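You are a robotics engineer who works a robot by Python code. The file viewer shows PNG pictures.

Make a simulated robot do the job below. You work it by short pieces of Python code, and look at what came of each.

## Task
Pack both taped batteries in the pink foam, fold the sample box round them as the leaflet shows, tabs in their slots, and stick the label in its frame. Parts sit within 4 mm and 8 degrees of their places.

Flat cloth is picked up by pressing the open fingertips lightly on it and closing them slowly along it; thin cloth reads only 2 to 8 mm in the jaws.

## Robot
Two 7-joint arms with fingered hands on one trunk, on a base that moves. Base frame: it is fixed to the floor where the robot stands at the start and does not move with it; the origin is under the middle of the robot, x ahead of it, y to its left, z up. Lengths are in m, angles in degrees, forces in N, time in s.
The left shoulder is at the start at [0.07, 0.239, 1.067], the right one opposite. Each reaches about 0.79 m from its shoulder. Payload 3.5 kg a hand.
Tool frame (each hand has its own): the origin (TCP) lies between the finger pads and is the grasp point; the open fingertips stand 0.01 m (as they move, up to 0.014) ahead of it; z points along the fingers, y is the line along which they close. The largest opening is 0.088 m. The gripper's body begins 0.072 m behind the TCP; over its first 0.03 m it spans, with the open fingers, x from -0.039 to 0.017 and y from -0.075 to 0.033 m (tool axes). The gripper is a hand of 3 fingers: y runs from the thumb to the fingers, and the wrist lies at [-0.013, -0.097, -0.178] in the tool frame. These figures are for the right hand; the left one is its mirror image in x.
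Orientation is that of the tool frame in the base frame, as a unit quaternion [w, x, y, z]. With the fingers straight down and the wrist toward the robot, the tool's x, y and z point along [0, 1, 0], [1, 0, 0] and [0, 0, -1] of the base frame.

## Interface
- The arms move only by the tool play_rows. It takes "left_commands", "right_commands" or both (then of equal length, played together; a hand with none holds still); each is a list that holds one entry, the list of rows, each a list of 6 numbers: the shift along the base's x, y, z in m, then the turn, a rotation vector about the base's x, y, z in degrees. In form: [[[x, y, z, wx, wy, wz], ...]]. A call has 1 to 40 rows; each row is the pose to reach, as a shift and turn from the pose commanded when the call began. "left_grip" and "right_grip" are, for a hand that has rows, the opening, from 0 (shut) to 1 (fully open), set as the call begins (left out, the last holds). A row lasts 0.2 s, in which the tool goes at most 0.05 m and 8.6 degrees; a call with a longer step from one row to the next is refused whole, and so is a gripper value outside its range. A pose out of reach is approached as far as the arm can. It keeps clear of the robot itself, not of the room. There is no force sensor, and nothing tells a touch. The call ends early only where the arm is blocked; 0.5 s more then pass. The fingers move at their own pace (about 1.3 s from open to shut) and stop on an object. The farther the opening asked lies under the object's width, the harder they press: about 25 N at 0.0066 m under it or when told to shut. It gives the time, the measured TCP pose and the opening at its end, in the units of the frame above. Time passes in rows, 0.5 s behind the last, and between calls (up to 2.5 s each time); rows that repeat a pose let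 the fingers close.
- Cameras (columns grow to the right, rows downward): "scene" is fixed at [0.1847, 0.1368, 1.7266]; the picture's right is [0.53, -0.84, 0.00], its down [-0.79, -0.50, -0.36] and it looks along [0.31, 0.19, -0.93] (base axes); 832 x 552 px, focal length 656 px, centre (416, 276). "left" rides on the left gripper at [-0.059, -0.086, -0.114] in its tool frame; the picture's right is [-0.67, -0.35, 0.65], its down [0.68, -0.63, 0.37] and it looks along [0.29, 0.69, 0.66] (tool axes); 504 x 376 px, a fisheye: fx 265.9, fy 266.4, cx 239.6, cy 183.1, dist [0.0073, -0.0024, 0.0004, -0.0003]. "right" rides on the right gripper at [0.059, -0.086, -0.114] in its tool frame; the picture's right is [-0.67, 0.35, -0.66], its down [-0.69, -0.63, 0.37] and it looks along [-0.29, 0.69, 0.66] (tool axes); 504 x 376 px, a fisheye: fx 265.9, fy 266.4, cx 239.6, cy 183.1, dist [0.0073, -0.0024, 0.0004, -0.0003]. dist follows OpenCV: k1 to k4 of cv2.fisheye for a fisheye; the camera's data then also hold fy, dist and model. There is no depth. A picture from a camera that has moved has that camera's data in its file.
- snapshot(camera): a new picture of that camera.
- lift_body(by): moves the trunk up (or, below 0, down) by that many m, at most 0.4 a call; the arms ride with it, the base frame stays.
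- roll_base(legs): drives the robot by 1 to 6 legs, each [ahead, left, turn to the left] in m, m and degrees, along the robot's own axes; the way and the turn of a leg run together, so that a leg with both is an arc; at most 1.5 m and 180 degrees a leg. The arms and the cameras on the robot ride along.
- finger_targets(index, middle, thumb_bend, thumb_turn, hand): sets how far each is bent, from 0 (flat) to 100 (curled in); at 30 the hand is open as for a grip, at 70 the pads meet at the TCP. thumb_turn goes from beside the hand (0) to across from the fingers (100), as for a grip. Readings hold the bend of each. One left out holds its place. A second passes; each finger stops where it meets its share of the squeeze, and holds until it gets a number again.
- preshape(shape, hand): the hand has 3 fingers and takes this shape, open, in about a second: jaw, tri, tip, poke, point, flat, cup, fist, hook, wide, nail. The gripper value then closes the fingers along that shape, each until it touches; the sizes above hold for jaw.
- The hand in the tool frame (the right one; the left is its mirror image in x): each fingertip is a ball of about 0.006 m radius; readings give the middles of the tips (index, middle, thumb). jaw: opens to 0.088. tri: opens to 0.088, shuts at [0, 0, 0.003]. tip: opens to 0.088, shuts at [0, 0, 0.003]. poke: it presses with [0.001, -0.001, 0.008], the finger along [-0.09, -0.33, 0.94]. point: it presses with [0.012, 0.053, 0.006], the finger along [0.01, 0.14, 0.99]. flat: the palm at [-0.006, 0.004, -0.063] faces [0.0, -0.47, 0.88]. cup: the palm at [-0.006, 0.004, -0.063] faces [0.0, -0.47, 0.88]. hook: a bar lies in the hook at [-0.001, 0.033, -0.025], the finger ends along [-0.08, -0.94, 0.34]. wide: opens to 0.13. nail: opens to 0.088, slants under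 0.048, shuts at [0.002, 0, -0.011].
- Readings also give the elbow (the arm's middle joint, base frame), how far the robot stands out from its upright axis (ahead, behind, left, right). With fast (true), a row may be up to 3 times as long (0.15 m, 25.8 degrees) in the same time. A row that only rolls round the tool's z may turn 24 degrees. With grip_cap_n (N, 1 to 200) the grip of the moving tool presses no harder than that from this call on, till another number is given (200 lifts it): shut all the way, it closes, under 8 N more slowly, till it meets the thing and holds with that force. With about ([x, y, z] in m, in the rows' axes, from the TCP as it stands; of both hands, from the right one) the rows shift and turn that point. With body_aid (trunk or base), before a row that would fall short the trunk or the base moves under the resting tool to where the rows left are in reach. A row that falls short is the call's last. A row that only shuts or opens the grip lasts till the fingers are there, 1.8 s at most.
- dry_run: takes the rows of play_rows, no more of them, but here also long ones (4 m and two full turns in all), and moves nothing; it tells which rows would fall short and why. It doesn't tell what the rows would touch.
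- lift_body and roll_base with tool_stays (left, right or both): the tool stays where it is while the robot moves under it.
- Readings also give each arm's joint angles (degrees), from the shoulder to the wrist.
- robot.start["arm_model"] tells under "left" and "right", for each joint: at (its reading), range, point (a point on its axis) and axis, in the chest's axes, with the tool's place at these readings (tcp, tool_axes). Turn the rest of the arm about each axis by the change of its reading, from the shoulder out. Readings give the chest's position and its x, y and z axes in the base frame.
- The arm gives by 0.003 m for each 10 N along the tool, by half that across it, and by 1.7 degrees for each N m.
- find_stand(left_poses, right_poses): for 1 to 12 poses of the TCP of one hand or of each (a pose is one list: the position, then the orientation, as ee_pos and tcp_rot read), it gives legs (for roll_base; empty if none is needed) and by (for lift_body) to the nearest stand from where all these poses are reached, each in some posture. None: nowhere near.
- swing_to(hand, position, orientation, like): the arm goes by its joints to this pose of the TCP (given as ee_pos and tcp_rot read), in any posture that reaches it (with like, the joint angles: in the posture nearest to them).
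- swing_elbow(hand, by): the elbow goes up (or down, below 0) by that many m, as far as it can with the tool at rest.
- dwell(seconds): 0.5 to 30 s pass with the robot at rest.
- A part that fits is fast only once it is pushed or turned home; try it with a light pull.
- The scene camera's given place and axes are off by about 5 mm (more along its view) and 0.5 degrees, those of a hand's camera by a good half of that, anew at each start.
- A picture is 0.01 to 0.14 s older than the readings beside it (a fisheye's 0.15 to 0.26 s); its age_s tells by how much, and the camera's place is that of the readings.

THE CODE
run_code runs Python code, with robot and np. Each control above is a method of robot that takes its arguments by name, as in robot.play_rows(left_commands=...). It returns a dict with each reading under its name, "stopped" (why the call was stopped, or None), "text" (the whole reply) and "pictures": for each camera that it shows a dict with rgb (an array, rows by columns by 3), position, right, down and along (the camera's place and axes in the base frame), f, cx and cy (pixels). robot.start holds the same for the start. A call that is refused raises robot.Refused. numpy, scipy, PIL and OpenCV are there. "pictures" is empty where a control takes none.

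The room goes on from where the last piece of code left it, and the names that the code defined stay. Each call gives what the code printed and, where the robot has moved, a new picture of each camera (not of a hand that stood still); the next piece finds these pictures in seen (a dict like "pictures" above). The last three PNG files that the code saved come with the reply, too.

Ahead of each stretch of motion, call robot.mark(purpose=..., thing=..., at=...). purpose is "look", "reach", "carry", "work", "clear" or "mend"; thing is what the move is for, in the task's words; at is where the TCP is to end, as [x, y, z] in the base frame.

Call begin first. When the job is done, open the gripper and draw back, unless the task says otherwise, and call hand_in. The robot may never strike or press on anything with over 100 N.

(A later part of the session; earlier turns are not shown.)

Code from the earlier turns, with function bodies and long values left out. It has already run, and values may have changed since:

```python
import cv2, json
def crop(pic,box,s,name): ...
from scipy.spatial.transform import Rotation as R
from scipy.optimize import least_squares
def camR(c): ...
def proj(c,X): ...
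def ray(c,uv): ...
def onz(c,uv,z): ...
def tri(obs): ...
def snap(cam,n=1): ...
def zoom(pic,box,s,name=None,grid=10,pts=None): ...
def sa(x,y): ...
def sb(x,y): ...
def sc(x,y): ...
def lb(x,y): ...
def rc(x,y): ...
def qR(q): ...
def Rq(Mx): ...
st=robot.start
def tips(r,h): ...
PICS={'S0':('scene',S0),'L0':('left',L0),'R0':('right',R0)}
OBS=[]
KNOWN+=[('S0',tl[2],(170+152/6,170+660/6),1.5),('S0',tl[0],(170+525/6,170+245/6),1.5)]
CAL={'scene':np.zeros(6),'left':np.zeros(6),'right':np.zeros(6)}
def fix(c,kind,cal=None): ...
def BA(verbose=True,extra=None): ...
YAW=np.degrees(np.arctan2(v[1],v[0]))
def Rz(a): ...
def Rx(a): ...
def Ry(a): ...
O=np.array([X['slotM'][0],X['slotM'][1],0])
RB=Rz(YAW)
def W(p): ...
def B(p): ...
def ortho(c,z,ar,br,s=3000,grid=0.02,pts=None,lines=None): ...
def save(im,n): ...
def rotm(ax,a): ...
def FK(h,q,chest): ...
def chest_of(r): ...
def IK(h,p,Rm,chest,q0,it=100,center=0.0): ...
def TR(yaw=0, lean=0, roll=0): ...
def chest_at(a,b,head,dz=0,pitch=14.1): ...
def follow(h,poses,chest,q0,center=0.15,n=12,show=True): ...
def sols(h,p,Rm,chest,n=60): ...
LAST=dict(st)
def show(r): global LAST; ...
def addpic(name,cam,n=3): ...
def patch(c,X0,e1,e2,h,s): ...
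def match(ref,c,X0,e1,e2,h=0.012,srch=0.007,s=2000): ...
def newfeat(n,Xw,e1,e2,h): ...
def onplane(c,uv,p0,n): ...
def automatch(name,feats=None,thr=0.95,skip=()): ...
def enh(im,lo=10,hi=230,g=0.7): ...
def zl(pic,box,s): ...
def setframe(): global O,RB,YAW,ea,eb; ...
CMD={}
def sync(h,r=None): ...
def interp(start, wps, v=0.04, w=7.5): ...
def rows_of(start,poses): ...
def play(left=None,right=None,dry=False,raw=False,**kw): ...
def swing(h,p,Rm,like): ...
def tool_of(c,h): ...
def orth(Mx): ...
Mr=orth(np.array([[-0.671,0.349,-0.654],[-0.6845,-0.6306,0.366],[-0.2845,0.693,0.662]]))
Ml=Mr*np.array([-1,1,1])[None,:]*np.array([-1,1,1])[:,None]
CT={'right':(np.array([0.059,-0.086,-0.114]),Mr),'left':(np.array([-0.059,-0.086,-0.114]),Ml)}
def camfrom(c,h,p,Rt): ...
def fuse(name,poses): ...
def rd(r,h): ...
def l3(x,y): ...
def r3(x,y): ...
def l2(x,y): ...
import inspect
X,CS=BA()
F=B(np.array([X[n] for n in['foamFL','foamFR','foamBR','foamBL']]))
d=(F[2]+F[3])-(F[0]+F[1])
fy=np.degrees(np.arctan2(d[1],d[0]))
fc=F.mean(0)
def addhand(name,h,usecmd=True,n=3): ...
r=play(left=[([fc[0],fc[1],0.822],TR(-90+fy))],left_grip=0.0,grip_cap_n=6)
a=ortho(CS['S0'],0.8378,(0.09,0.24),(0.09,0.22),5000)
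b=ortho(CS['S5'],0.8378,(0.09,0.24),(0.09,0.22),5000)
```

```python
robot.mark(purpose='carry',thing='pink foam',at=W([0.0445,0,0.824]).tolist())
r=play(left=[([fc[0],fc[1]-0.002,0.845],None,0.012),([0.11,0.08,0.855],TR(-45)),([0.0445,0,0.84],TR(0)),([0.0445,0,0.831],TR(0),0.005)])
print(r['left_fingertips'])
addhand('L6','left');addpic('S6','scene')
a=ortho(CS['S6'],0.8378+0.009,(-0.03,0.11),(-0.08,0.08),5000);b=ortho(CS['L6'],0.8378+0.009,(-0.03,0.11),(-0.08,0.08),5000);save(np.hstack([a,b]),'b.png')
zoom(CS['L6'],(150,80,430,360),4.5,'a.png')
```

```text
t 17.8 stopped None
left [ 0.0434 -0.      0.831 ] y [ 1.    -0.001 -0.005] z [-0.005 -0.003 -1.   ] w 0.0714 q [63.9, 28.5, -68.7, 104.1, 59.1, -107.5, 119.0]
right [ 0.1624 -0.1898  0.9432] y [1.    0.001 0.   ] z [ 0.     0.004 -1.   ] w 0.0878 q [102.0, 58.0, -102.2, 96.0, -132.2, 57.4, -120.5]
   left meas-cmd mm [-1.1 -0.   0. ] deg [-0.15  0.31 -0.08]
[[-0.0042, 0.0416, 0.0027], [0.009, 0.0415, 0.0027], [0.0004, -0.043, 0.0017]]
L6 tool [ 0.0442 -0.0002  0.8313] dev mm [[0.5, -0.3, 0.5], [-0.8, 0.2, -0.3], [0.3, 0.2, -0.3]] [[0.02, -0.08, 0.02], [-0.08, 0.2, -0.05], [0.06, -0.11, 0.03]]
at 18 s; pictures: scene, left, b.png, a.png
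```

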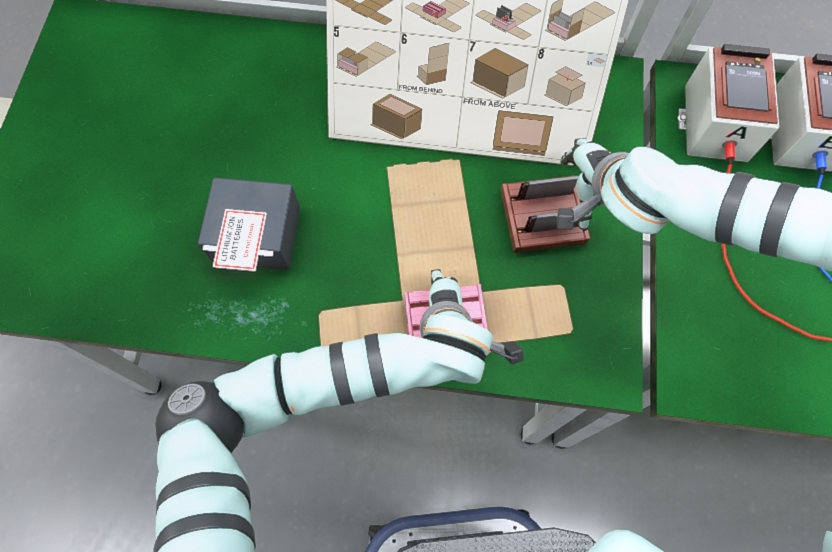

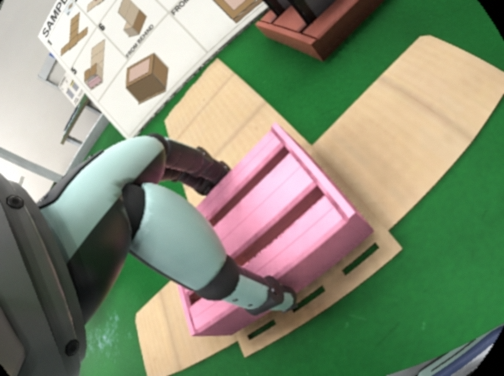

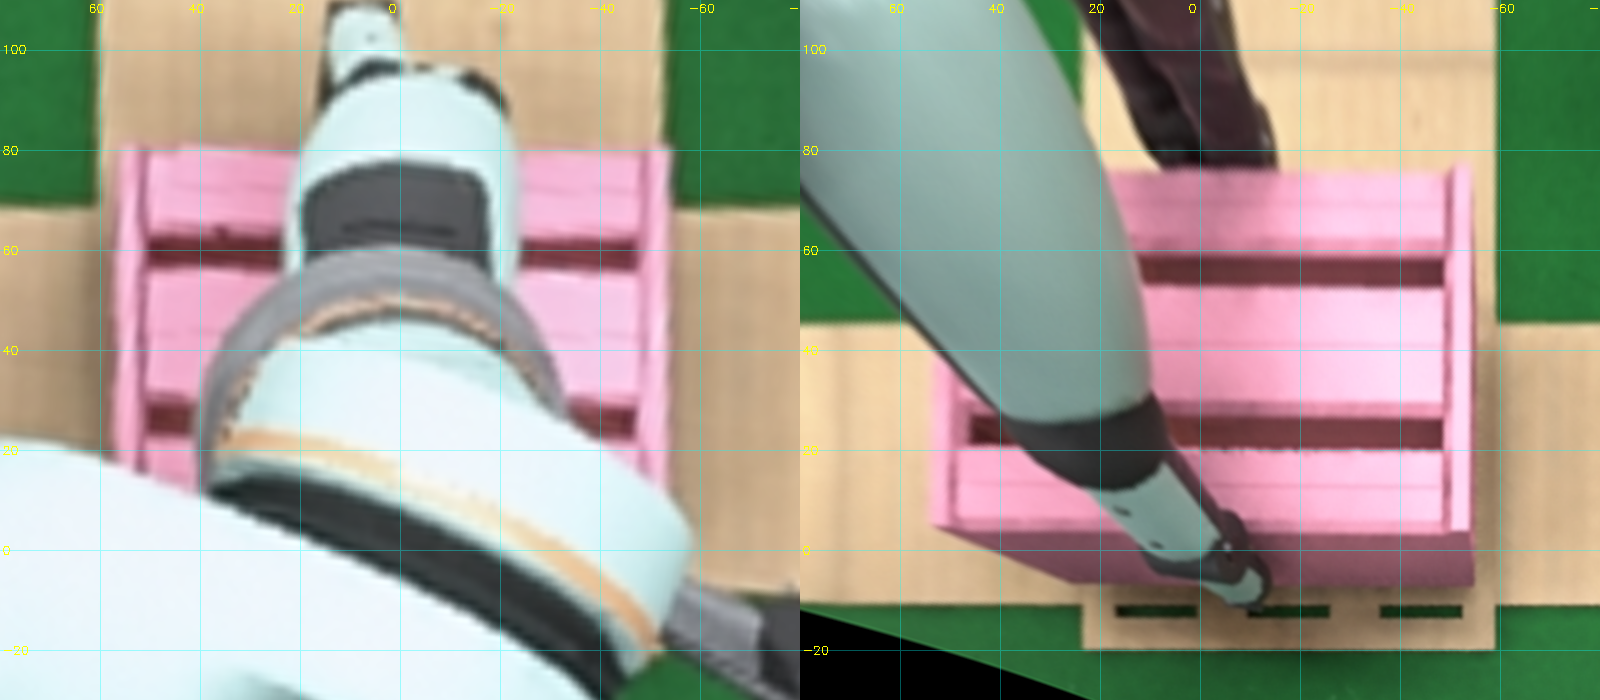

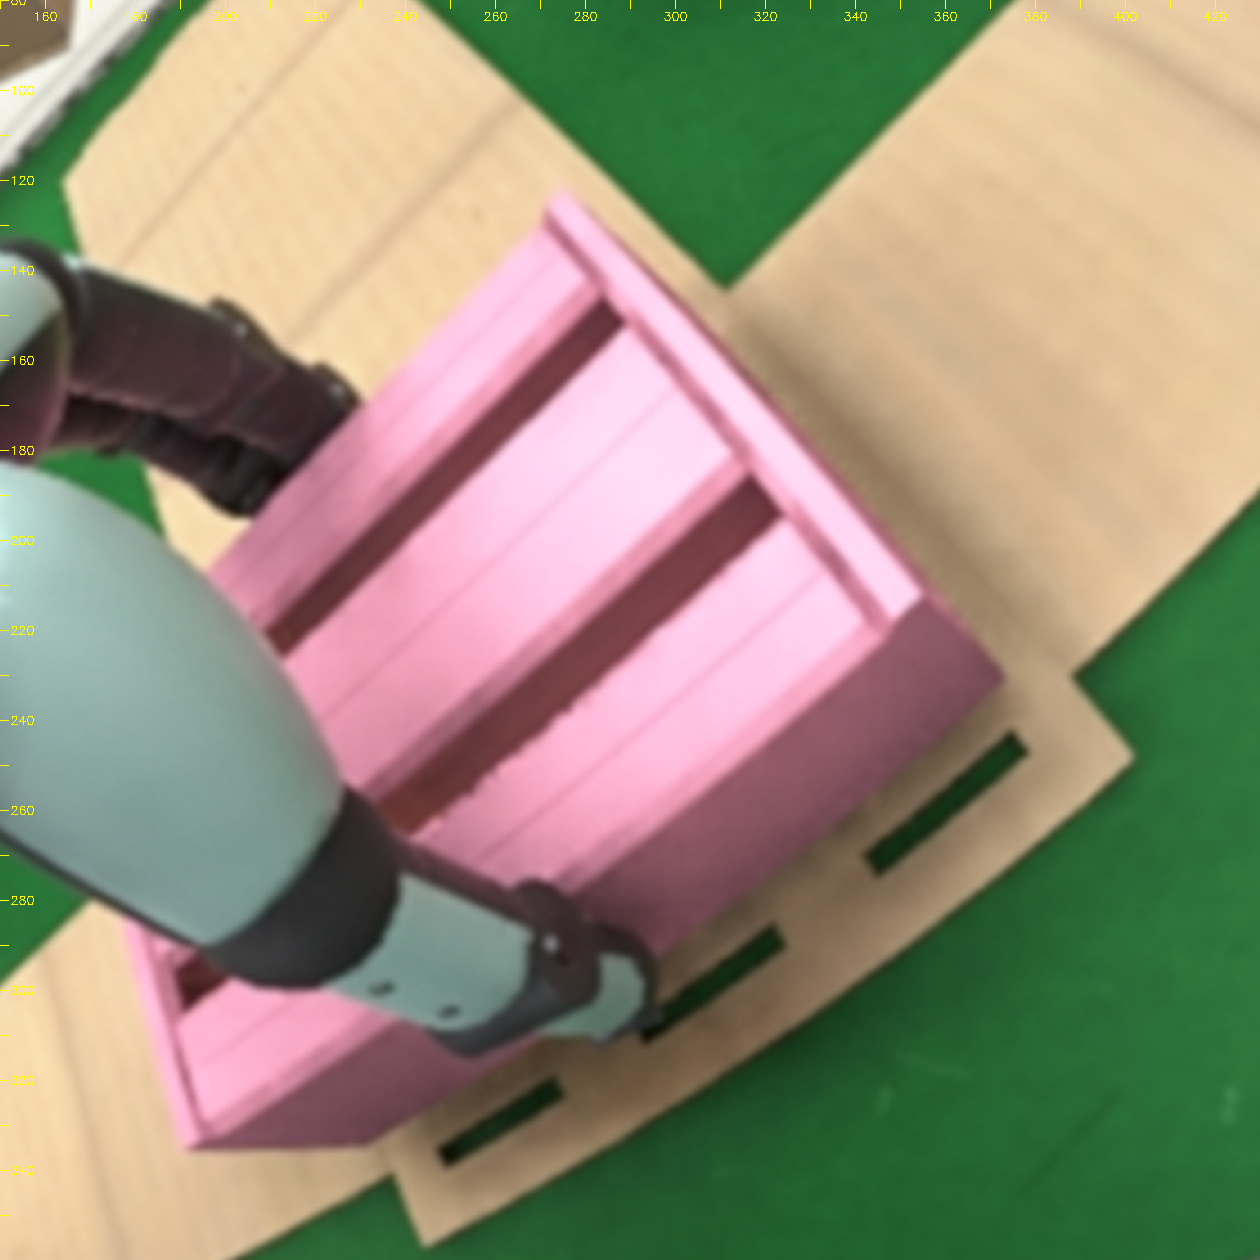

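```python
automatch('L4',skip=('lf5',));automatch('L6',feats=['lipR','lipL','slotR','slotL','wRb','wLf','endL','endR','lf1','lf4','lf6'])
def l6(x,y): return (150+x/4.5,80+y/4.5)
OBS.append(('L6','inR',l6(726,290),0.5))
X,CS=BA(False);setframe();print(YAW,O,CAL)
for n in ['lipL','lipR','inL','inR','endL','endR','wLf','wRf','foamFL','foamFR','foamBL','foamBR','foamFLb','b1R']: print(n,B(X[n]))
def fitpose(model,obs,x0,free=(0,1,2,5),prior=None):
    # model: name->local pt ; obs: (cam,name,uv) ; pose in box frame: t(3), rotvec deg(3)
    x0=np.array(x0,float);free=list(free)
    def pose(y): x=x0.copy();x[free]=y;return x
    def f(y):
        x=pose(y);Rm=R.from_rotvec(np.radians(x[3:])).as_matrix()
        r=[proj(c,W(x[:3]+Rm@np.array(model[n])))-uv for c,n,uv in obs]
        if prior is not None: r.append(((x-x0)/prior)[free])
        return np.concatenate(r)
    s=least_squares(f,x0[free],x_scale=[1e-3 if i<3 else 1 for i in free]);print('res',np.round(s.fun,1));return pose(s.x)
FM={'FRt':(-.0382,-.055,0),'FLt':(-.0382,.055,0),'BRt':(.0382,-.055,0),'BLt':(.0382,.055,0),'FRb':(-.0382,-.055,-.033),'FLb':(-.0382,.055,-.033)}
ob=[(CS['L6'],'BRt',l6(560,184)),(CS['L6'],'FRt',l6(922,595)),(CS['L6'],'FLt',l6(189,1150)),(CS['L6'],'FRb',l6(1005,678)),(CS['L6'],'FLb',l6(368,1143))]
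print(fitpose(FM,ob,[0.042,0,0.846,0,0,0]));print(fitpose(FM,ob,[0.042,0,0.846,0,0,0],free=range(6)))
a=ortho(CS['S6'],0.845,(-0.03,0.11),(-0.08,0.08),5000);b=ortho(CS['S0'],0.806,(-0.03,0.11),(-0.08,0.08),5000);save(np.hstack([a,b]),'b.png')
save(ortho(CS['L6'],0.806,(-0.03,0.11),(-0.08,0.08),8000,grid=0.01),'a.png')
```

```text
L4 inR(1.2,4.9|0.99) inL(1.1,3.8|1.00) wLb(1.1,1.5|1.00) wRb(1.1,6.3|0.97) lf3(-3.7,-4.3|0.98)
L6 lipR(-0.7,-0.4|0.97) wRb(-2.0,1.3|1.00) endL(-4.1,-2.4|0.98) endR(-5.7,-0.4|0.98) lf1(1.1,-1.7|0.99) lf6(-0.5,1.3|0.97)
39.003970391041726 [0.4184 0.2193 0.    ] {'scene': array([ 0.0018, -0.0006, -0.006 ,  0.0042, -0.0053,  0.0002]), 'left': array([-0.0015, -0.0014, -0.0001,  0.0043, -0.002 ,  0.0001]), 'right': array([-0.0004,  0.0008, -0.0026, -0.0002, -0.001 ,  0.0027])}
lipL [-0.0118  0.0595  0.8051]
lipR [-0.0111 -0.0593  0.8052]
inL [0.0824 0.0603 0.805 ]
inR [ 0.0828 -0.0592  0.8052]
endL [0.3132 0.0598 0.8054]
endR [ 0.3116 -0.0596  0.8057]
wLf [0.0083 0.1815 0.8052]
wRf [ 0.0078 -0.1807  0.8055]
foamFL [0.1089 0.1919 0.8374]
foamFR [0.1092 0.1154 0.8375]
foamBL [0.2186 0.1922 0.8374]
foamBR [0.2195 0.1156 0.8374]
foamFLb [0.109  0.1914 0.8029]
b1R [ 0.1688 -0.2239  0.8685]
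res [ 0.   0.2  0.1  0.4  0.2 -0.1  0.1 -0.7 -0.6  0.1]
[ 0.0441  0.0017  0.8446  0.      0.     -0.3581]
res [ 0.1  0.2 -0.2  0.4  0.2 -0.1  0.3 -0.6 -0.4  0.2]
[ 0.0441  0.0017  0.8446 -0.247   0.272  -0.442 ]
at 18 s; pictures: b.png, a.png
```

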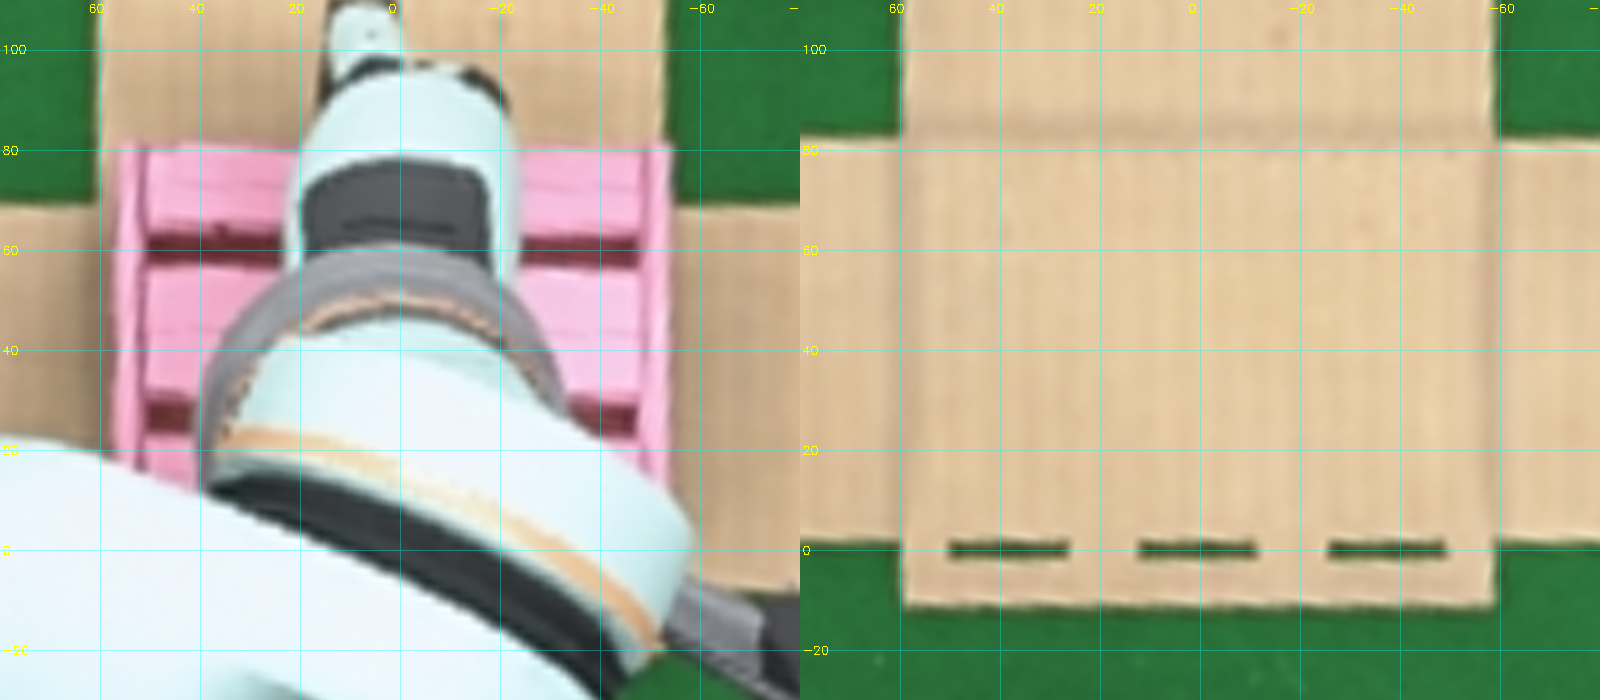

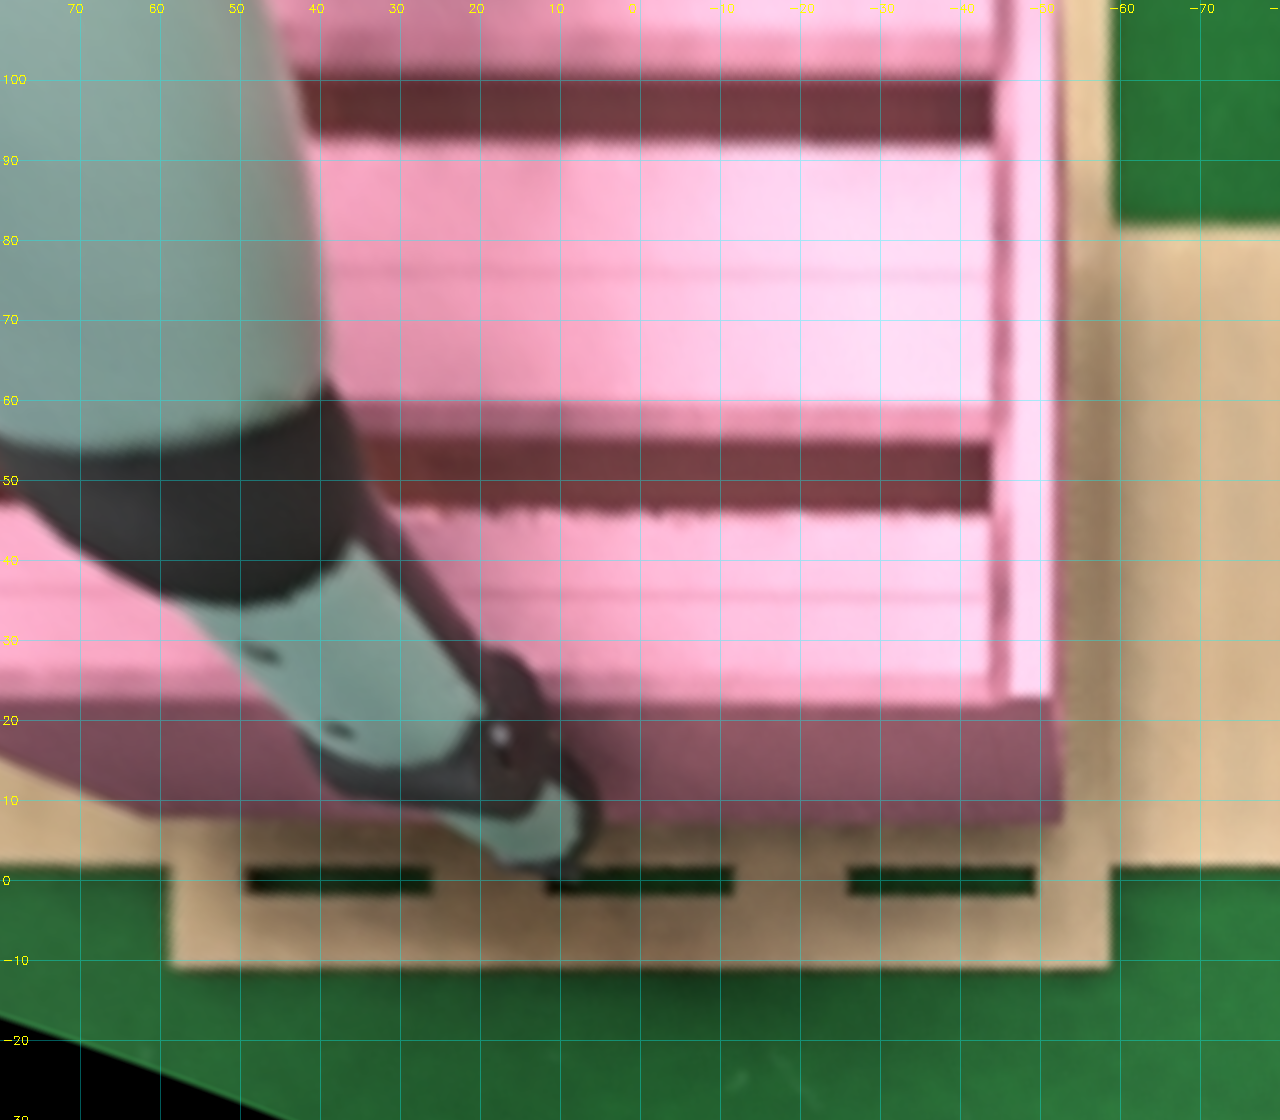

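```python
c=B(CMD['left'][0]);Rc=Rz(0.35)@CMD['left'][1]
p=c+[-0.0017,-0.0014,0]
robot.mark(purpose='carry',thing='pink foam',at=W(p+[0,0,-0.0073]).tolist())
r=play(left=[(p+[0,0,-0.003],Rc),(p+[0,0,-0.0073],Rc,0.003)])
robot.mark(purpose='clear',thing='pink foam',at=W(p+[0,0,0.04]).tolist())
r=play(left=[(p+[0,0,-0.0073],Rc)],left_grip=1.0)
r=play(left=[(p+[0,0,0.04],Rc,0.016)])
addhand('L7','left');addpic('S7','scene')
zoom(CS['L7'],(170,110,420,376),4.5,'a.png')
```

```text
t 18.7 stopped None
left [ 0.0416 -0.0005  0.8251] y [ 1.     0.009 -0.004] z [-0.004 -0.002 -1.   ] w 0.0712 q [63.3, 27.9, -69.1, 103.4, 58.2, -107.2, 119.4]
right [ 0.1623 -0.1894  0.9434] y [1.    0.001 0.   ] z [ 0.     0.004 -1.   ] w 0.0878 q [102.0, 58.0, -102.2, 96.0, -132.2, 57.4, -120.5]
   left meas-cmd mm [-1.2  0.6  1.4] deg [-0.1   0.21  0.18]
t 23.8 stopped None
left [ 0.0415 -0.0004  0.8246] y [ 1.     0.007 -0.004] z [-0.004  0.    -1.   ] w 0.0822 q [63.3, 27.9, -69.2, 103.3, 58.2, -107.2, 119.4]
right [ 0.1624 -0.1895  0.9432] y [1.    0.001 0.   ] z [ 0.     0.004 -1.   ] w 0.0878 q [102.0, 58.0, -102.2, 96.0, -132.2, 57.4, -120.5]
   left meas-cmd mm [-1.3  0.6  0.9] deg [0.   0.26 0.08]
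t 24.8 stopped None
left [0.0433 0.0007 0.8718] y [ 1.     0.007 -0.004] z [-0.004  0.    -1.   ] w 0.0822 q [66.5, 29.3, -64.9, 107.6, 66.6, -115.0, 121.9]
right [ 0.1624 -0.1895  0.9432] y [1.    0.001 0.   ] z [ 0.     0.004 -1.   ] w 0.0878 q [102.0, 58.0, -102.2, 96.0, -132.2, 57.4, -120.5]
   left meas-cmd mm [0.5 1.7 0.8] deg [0.   0.26 0.08]
L7 tool [ 0.0437 -0.0002  0.8721] dev mm [[1.2, -0.1, 1.4], [-0.3, 0.9, -0.3], [-0.9, -0.8, -1.1]] [[-0.03, -0.04, 0.01], [0.02, 0.15, 0.04], [0.01, -0.11, -0.04]]
at 25 s; pictures: scene, left, a.png
```

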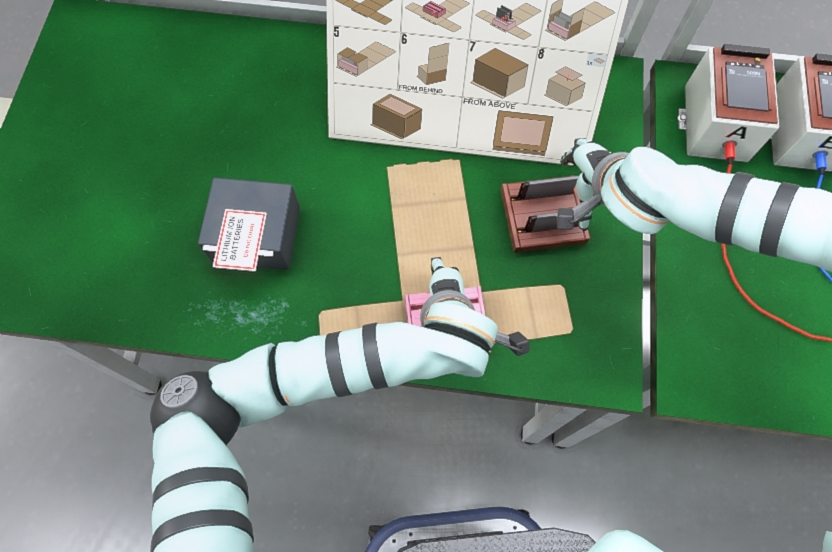

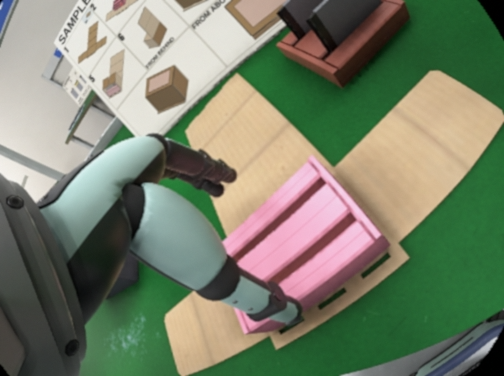

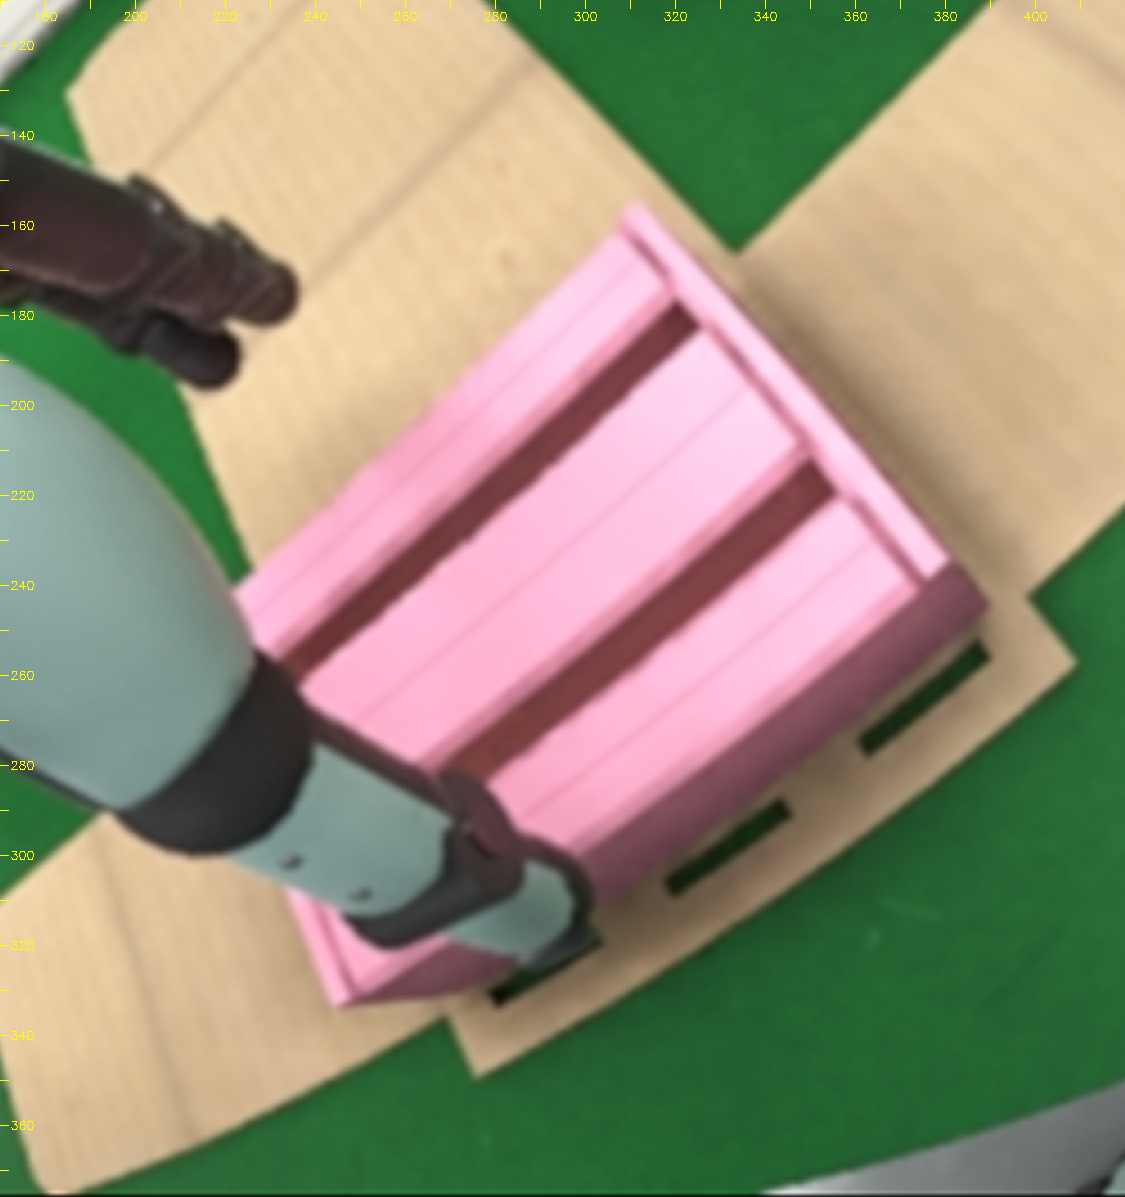

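```python
print(LAST['text'])
automatch('L7',feats=['lipR','lipL','slotR','slotM','wRb','wLb','endL','endR','lf1','lf4','lf6'])
def l7(x,y): return (170+x/4.5,110+y/4.5)
OBS.append(('L7','inR',l7(736,253),0.5))
X,CS=BA(False);setframe();print(YAW,O,CAL)
for n in ['lipL','lipR','inL','inR','endL','endR','wLf','wRf','foamFL','b1R']: print(n,B(X[n]))
ob=[(CS['L7'],'BRt',l7(636,200)),(CS['L7'],'FRt',l7(949,558)),(CS['L7'],'FLt',l7(335,1008)),(CS['L7'],'FRb',l7(989,603))]
print(fitpose(FM,ob,[0.042,0,0.838,0,0,0]))
a=ortho(CS['L7'],0.805,(-0.03,0.11),(-0.08,0.08),5000,grid=0.01);b=ortho(CS['L7'],0.838,(-0.03,0.11),(-0.08,0.08),5000,grid=0.01);save(np.hstack([a,b]),'b.png')
```

```text
clock: 24.8
left_ee_pos: [0.4516, 0.2471, 0.8718]
left_tcp_rot: [-0.001, 0.427, 0.904, -0.002]
left_width: 0.0822
left_shape: jaw
left_bend: [30.0, 30.0, 35.0, 97.0]
left_fingertips: [[-0.0047, 0.0504, 0.0015], [0.0097, 0.0496, 0.0026], [0.0003, -0.0497, 0.0007]]
left_joint angles: [66.5, 29.3, -64.9, 107.6, 66.6, -115.0, 121.9]
left_elbow: [0.1555, 0.387, 1.031]
right_ee_pos: [0.6638, 0.1743, 0.9432]
right_tcp_rot: [-0.002, 0.43, 0.903, 0.001]
right_width: 0.0878
right_shape: jaw
right_bend: [30.0, 30.0, 30.0, 97.0]
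right_fingertips: [[0.0048, 0.0488, 0.003], [-0.0093, 0.0499, 0.003], [0.0, -0.051, 0.0012]]
right_joint angles: [102.0, 58.0, -102.2, 96.0, -132.2, 57.4, -120.5]
right_elbow: [0.5723, -0.1644, 1.2306]
left joints allow a turn about the tool's z of: [230.0, -30.0]
trunk travel left (down, up): [-0.23, 0.225]
robot x, y, heading: [0.0762, -0.0602, 38.0]
stands out: [0.669, 0.26, 0.36, 0.465]
chest position: [0.0905, -0.05, 1.1529]
chest axes: [[0.7808, 0.6096, -0.1372], [-0.6153, 0.7883, 0.0005], [0.1084, 0.084, 0.9905]]
L7 lipR(0.1,-0.8|0.98) wRb(0.6,-1.6|1.00) wLb(1.7,2.2|0.99) endL(4.9,0.2|0.98) endR(3.3,-0.8|0.98) lf1(0.7,1.9|0.99) lf6(0.9,2.4|0.97)
38.99980924545362 [0.4186 0.2193 0.    ] {'scene': array([ 0.0018, -0.0009, -0.0058,  0.0043, -0.0055,  0.0001]), 'left': array([-0.0015, -0.0011,  0.0004,  0.0038, -0.0024,  0.0009]), 'right': array([-0.0002,  0.0008, -0.0024, -0.0001, -0.0008,  0.0025])}
lipL [-0.0118  0.0595  0.8051]
lipR [-0.0111 -0.0594  0.8052]
inL [0.0824 0.0604 0.805 ]
inR [ 0.0828 -0.0593  0.8051]
endL [0.3131 0.0597 0.8055]
endR [ 0.3115 -0.0595  0.8058]
wLf [0.0083 0.1814 0.8052]
wRf [ 0.0078 -0.1807  0.8055]
foamFL [0.1089 0.1918 0.8373]
b1R [ 0.1688 -0.2239  0.8684]
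res [-0.2 -0.3 -0.4  0.2  0.3 -0.1  0.5  0.1]
[0.0424 0.0011 0.8386 0.     0.     0.3272]
at 25 s; pictures: b.png
```

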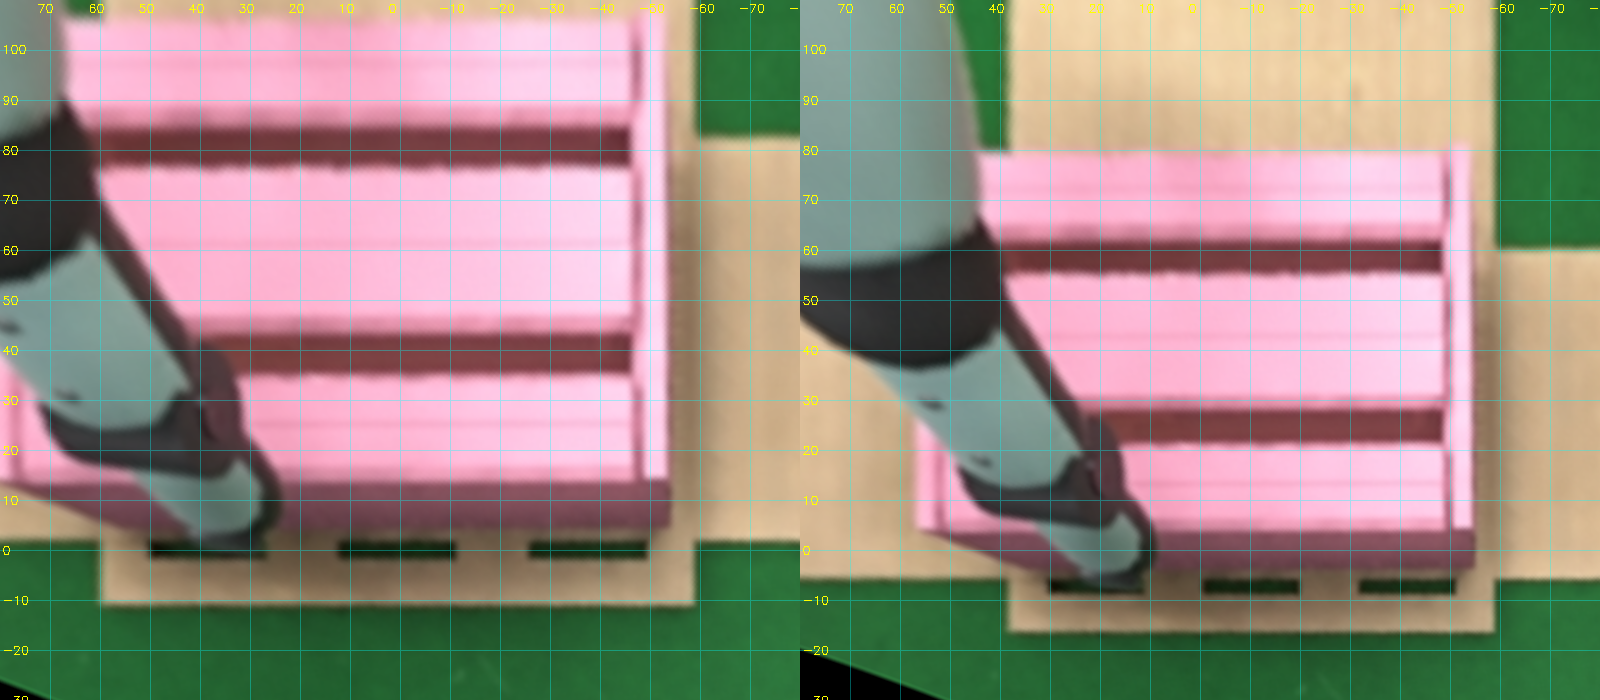

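```python
ims=[ortho(CS[n],0.8684,(0.15,0.245),(-0.245,-0.115),5000,grid=0.01) for n in('S0','R3')]
ims2=[ortho(CS[n],0.825,(0.15,0.245),(-0.245,-0.115),5000,grid=0.01) for n in('S0','R3')]
save(np.vstack([np.hstack(ims),np.hstack(ims2)]),'a.png')
def vortho(c,a0,br,zr,s=5000,grid=0.01,axis='a'):
    # view on the vertical plane a=a0 (or b=a0)
    z=np.arange(zr[1],zr[0],-1/s);b=np.arange(br[1],br[0],-1/s);Z,Bb=np.meshgrid(z,b,indexing='ij')
    Pw=W(np.stack([np.full_like(Z,a0),Bb,Z] if axis=='a' else [Bb,np.full_like(Z,a0),Z],-1))
    uv=proj(c,Pw).astype(np.float32);im=cv2.remap(c['rgb'],uv[...,0],uv[...,1],cv2.INTER_CUBIC);ov=im.copy()
    for x in np.arange(np.ceil(zr[0]/grid),zr[1]/grid)*grid:
        y=int(round((zr[1]-x)*s));cv2.line(ov,(0,y),(im.shape[1],y),(0,255,255),1)
    for x in np.arange(np.ceil(br[0]/grid),br[1]/grid)*grid:
        y=int(round((br[1]-x)*s));cv2.line(ov,(y,0),(y,im.shape[0]),(0,255,255),1)
    im=cv2.addWeighted(ov,0.35,im,0.65,0)
    for x in np.arange(np.ceil(zr[0]/grid),zr[1]/grid)*grid: cv2.putText(im,'%d'%round(x*1000),(2,int((zr[1]-x)*s)+4),0,0.4,(255,255,0),1)
    for x in np.arange(np.ceil(br[0]/grid),br[1]/grid)*grid: cv2.putText(im,'%d'%round(x*1000),(int((br[1]-x)*s)-12,12),0,0.4,(255,255,0),1)
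    return im
save(np.hstack([enh(vortho(CS[n],0.1665,(-0.245,-0.115),(0.79,0.89)),0,255,0.7) for n in('L7','R3')]),'b.png')
```

```text
at 25 s; pictures: a.png, b.png
```

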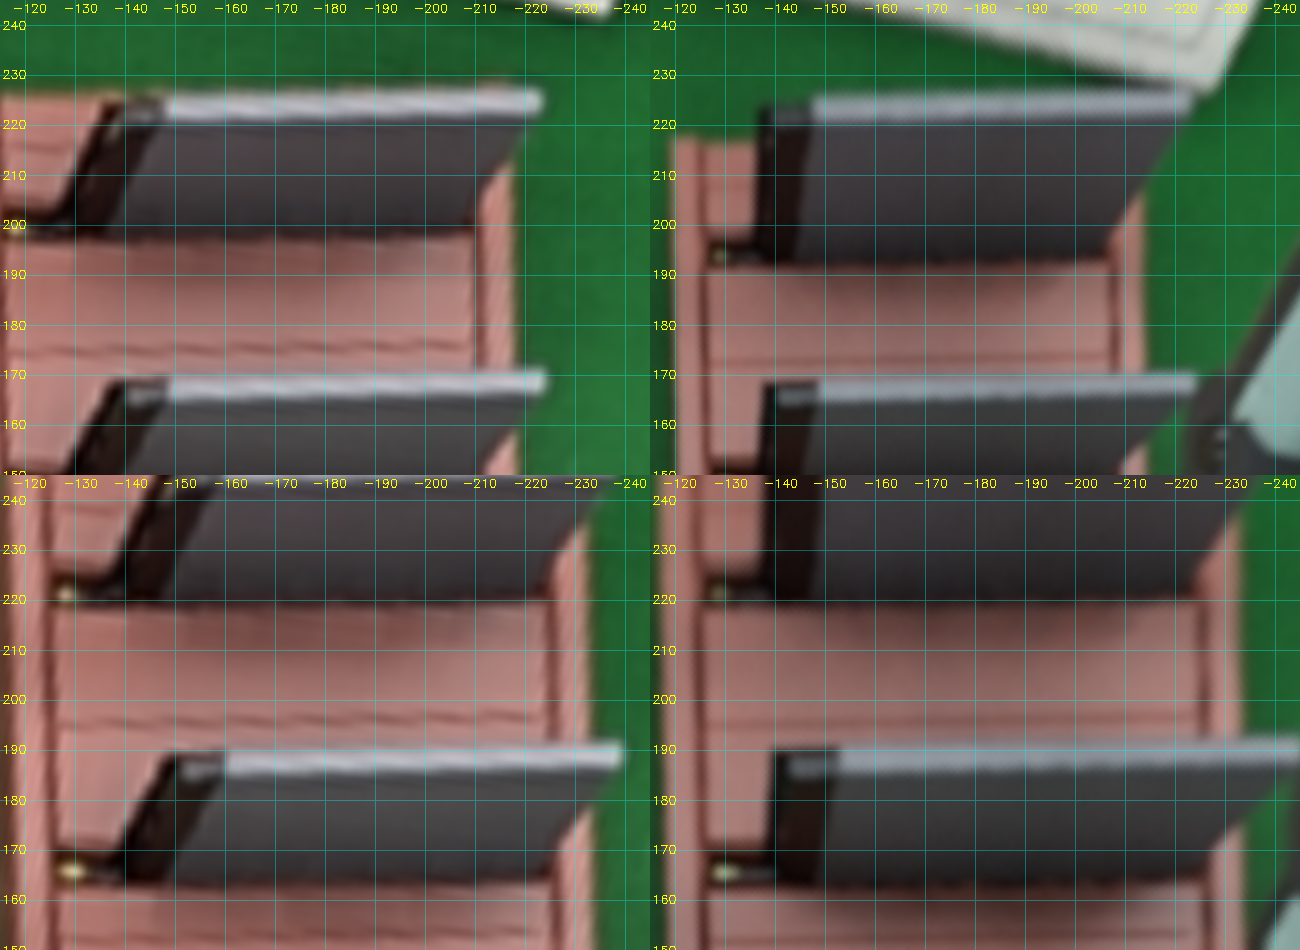

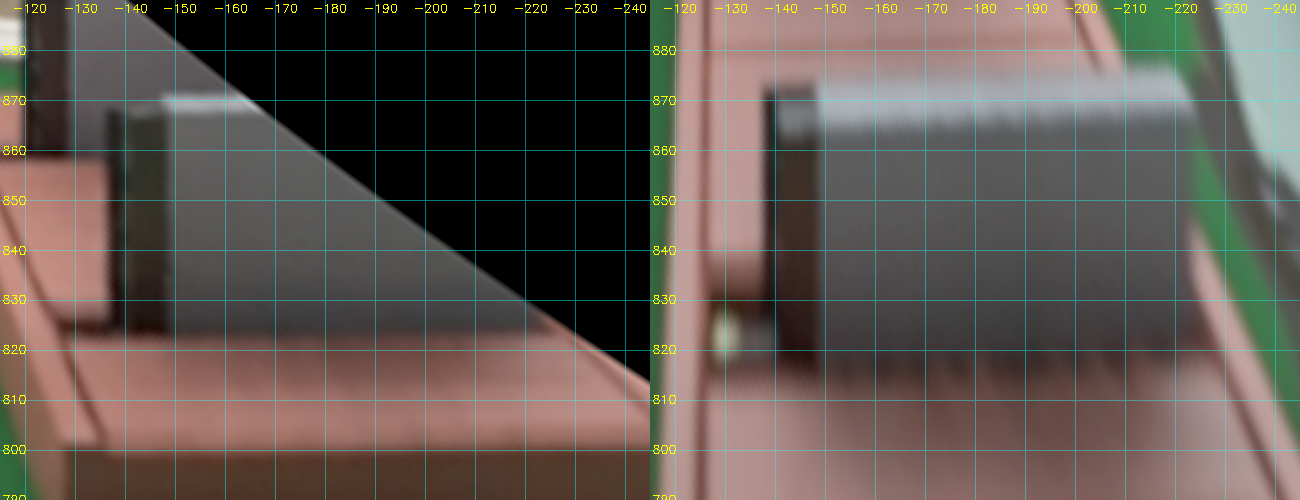

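```python
# re-anchor the right hand's commanded pose on its averaged readings
pR=np.mean([[0.1628,-0.1884,0.9433],[0.1625,-0.1892,0.9433],[0.1624,-0.1898,0.9432],[0.1624,-0.1895,0.9432]],0)
CMD['right']=(0.5*(W(pR)+PICS['R3'][1]['tool'][0]),PICS['R3'][1]['tool'][1]);print(B(CMD['right'][0]))
robot.mark(purpose='reach',thing='first taped battery',at=W([0.1678,-0.178,0.858]).tolist())
r=play(left=[([0.095,0.155,0.88],TR(-90))],right=[([0.1678,-0.178,0.935],TR(1.2),0.002),([0.1678,-0.178,0.885],TR(1.2),0.0125)],right_grip=0.32)
print(r['right_fingertips'],r['right_bend'])
addhand('R8','right');addhand('L8','left');addpic('S8','scene')
```

```text
[ 0.1627 -0.1889  0.9435]
t 28.5 stopped None
left [0.0943 0.1565 0.8795] y [-0.002 -1.    -0.001] z [ 0.003  0.001 -1.   ] w 0.0822 q [63.4, 53.7, -54.5, 82.6, 127.1, -77.6, -35.9]
right [ 0.1683 -0.177   0.8821] y [1.    0.019 0.007] z [ 0.007 -0.001 -1.   ] w 0.0294 q [95.5, 52.3, -102.5, 90.9, -138.6, 53.4, -115.1]
   left meas-cmd mm [-0.7  1.5 -0.5] deg [ 0.07 -0.15 -0.1 ]
   right meas-cmd mm [ 0.5  1.  -2.9] deg [-0.05 -0.41 -0.1 ]
[[0.0056, 0.0201, 0.0033], [-0.009, 0.0201, 0.0029], [-0.0004, -0.0212, 0.0017]] [58.0, 57.0, 56.0, 100.0]
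R8 tool [ 0.1685 -0.177   0.8834] dev mm [[0.9, 1.0, -0.2], [-0.2, 0.0, -1.3], [-0.7, -1.0, 1.6]] [[-0.03, -0.14, -0.02], [-0.01, -0.13, -0.04], [0.04, 0.28, 0.06]]
L8 tool [0.0952 0.1549 0.8803] dev mm [[1.1, -1.6, 1.0], [-0.9, 1.6, -0.8], [-0.2, 0.1, -0.3]] [[-0.03, -0.12, -0.04], [0.05, -0.01, -0.03], [-0.02, 0.13, 0.07]]
at 29 s; pictures: scene, right, left
```

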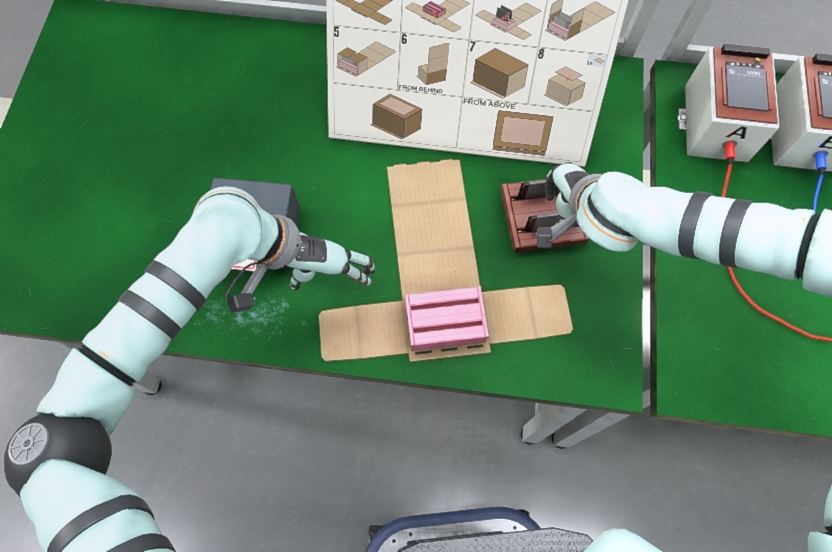

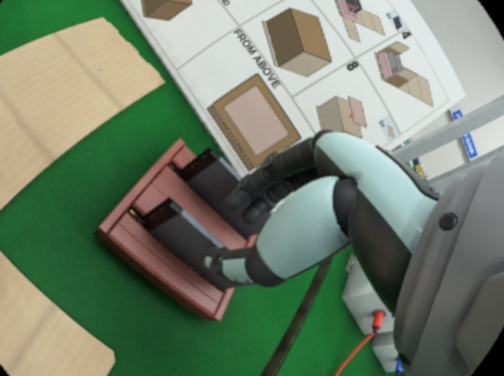

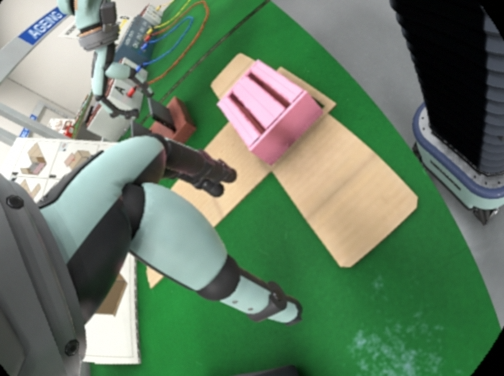

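```python
automatch('R8',feats=['endL','endR','wRb','lf3','lf5']);automatch('L8',feats=['lipL','wLb','wLf','endL','wRf','inL'])
def r8(x,y): return (85+x/7,125+y/7)
zoom(CS['R8'],(85,125,285,325),7,'a.png',pts=proj(CS['R8'],np.array([X[n] for n in['rackFL','rackFR','rackBL','b1R','b2R']])))
zoom(CS['L8'],(70,20,200,150),9,'b.png',pts=proj(CS['L8'],PICS['R8'][1]['tool'][0]+np.array(LAST['right_fingertips'])@PICS['R8'][1]['tool'][1].T))
save(np.hstack([ortho(CS[n],0.8684,(0.13,0.245),(-0.245,-0.115),5000,grid=0.01) for n in('R3','R8')]),'c.png')
```

```text
R8 endL(-3.1,-2.8|1.00) endR(-3.4,-1.8|1.00)
L8 lipL(0.2,0.9|0.99) wLb(-0.0,-0.7|0.99) wLf(0.4,-0.6|1.00) endL(-4.2,1.8|0.99) wRf(0.6,6.6|0.98)
at 29 s; pictures: a.png, b.png, c.png
```

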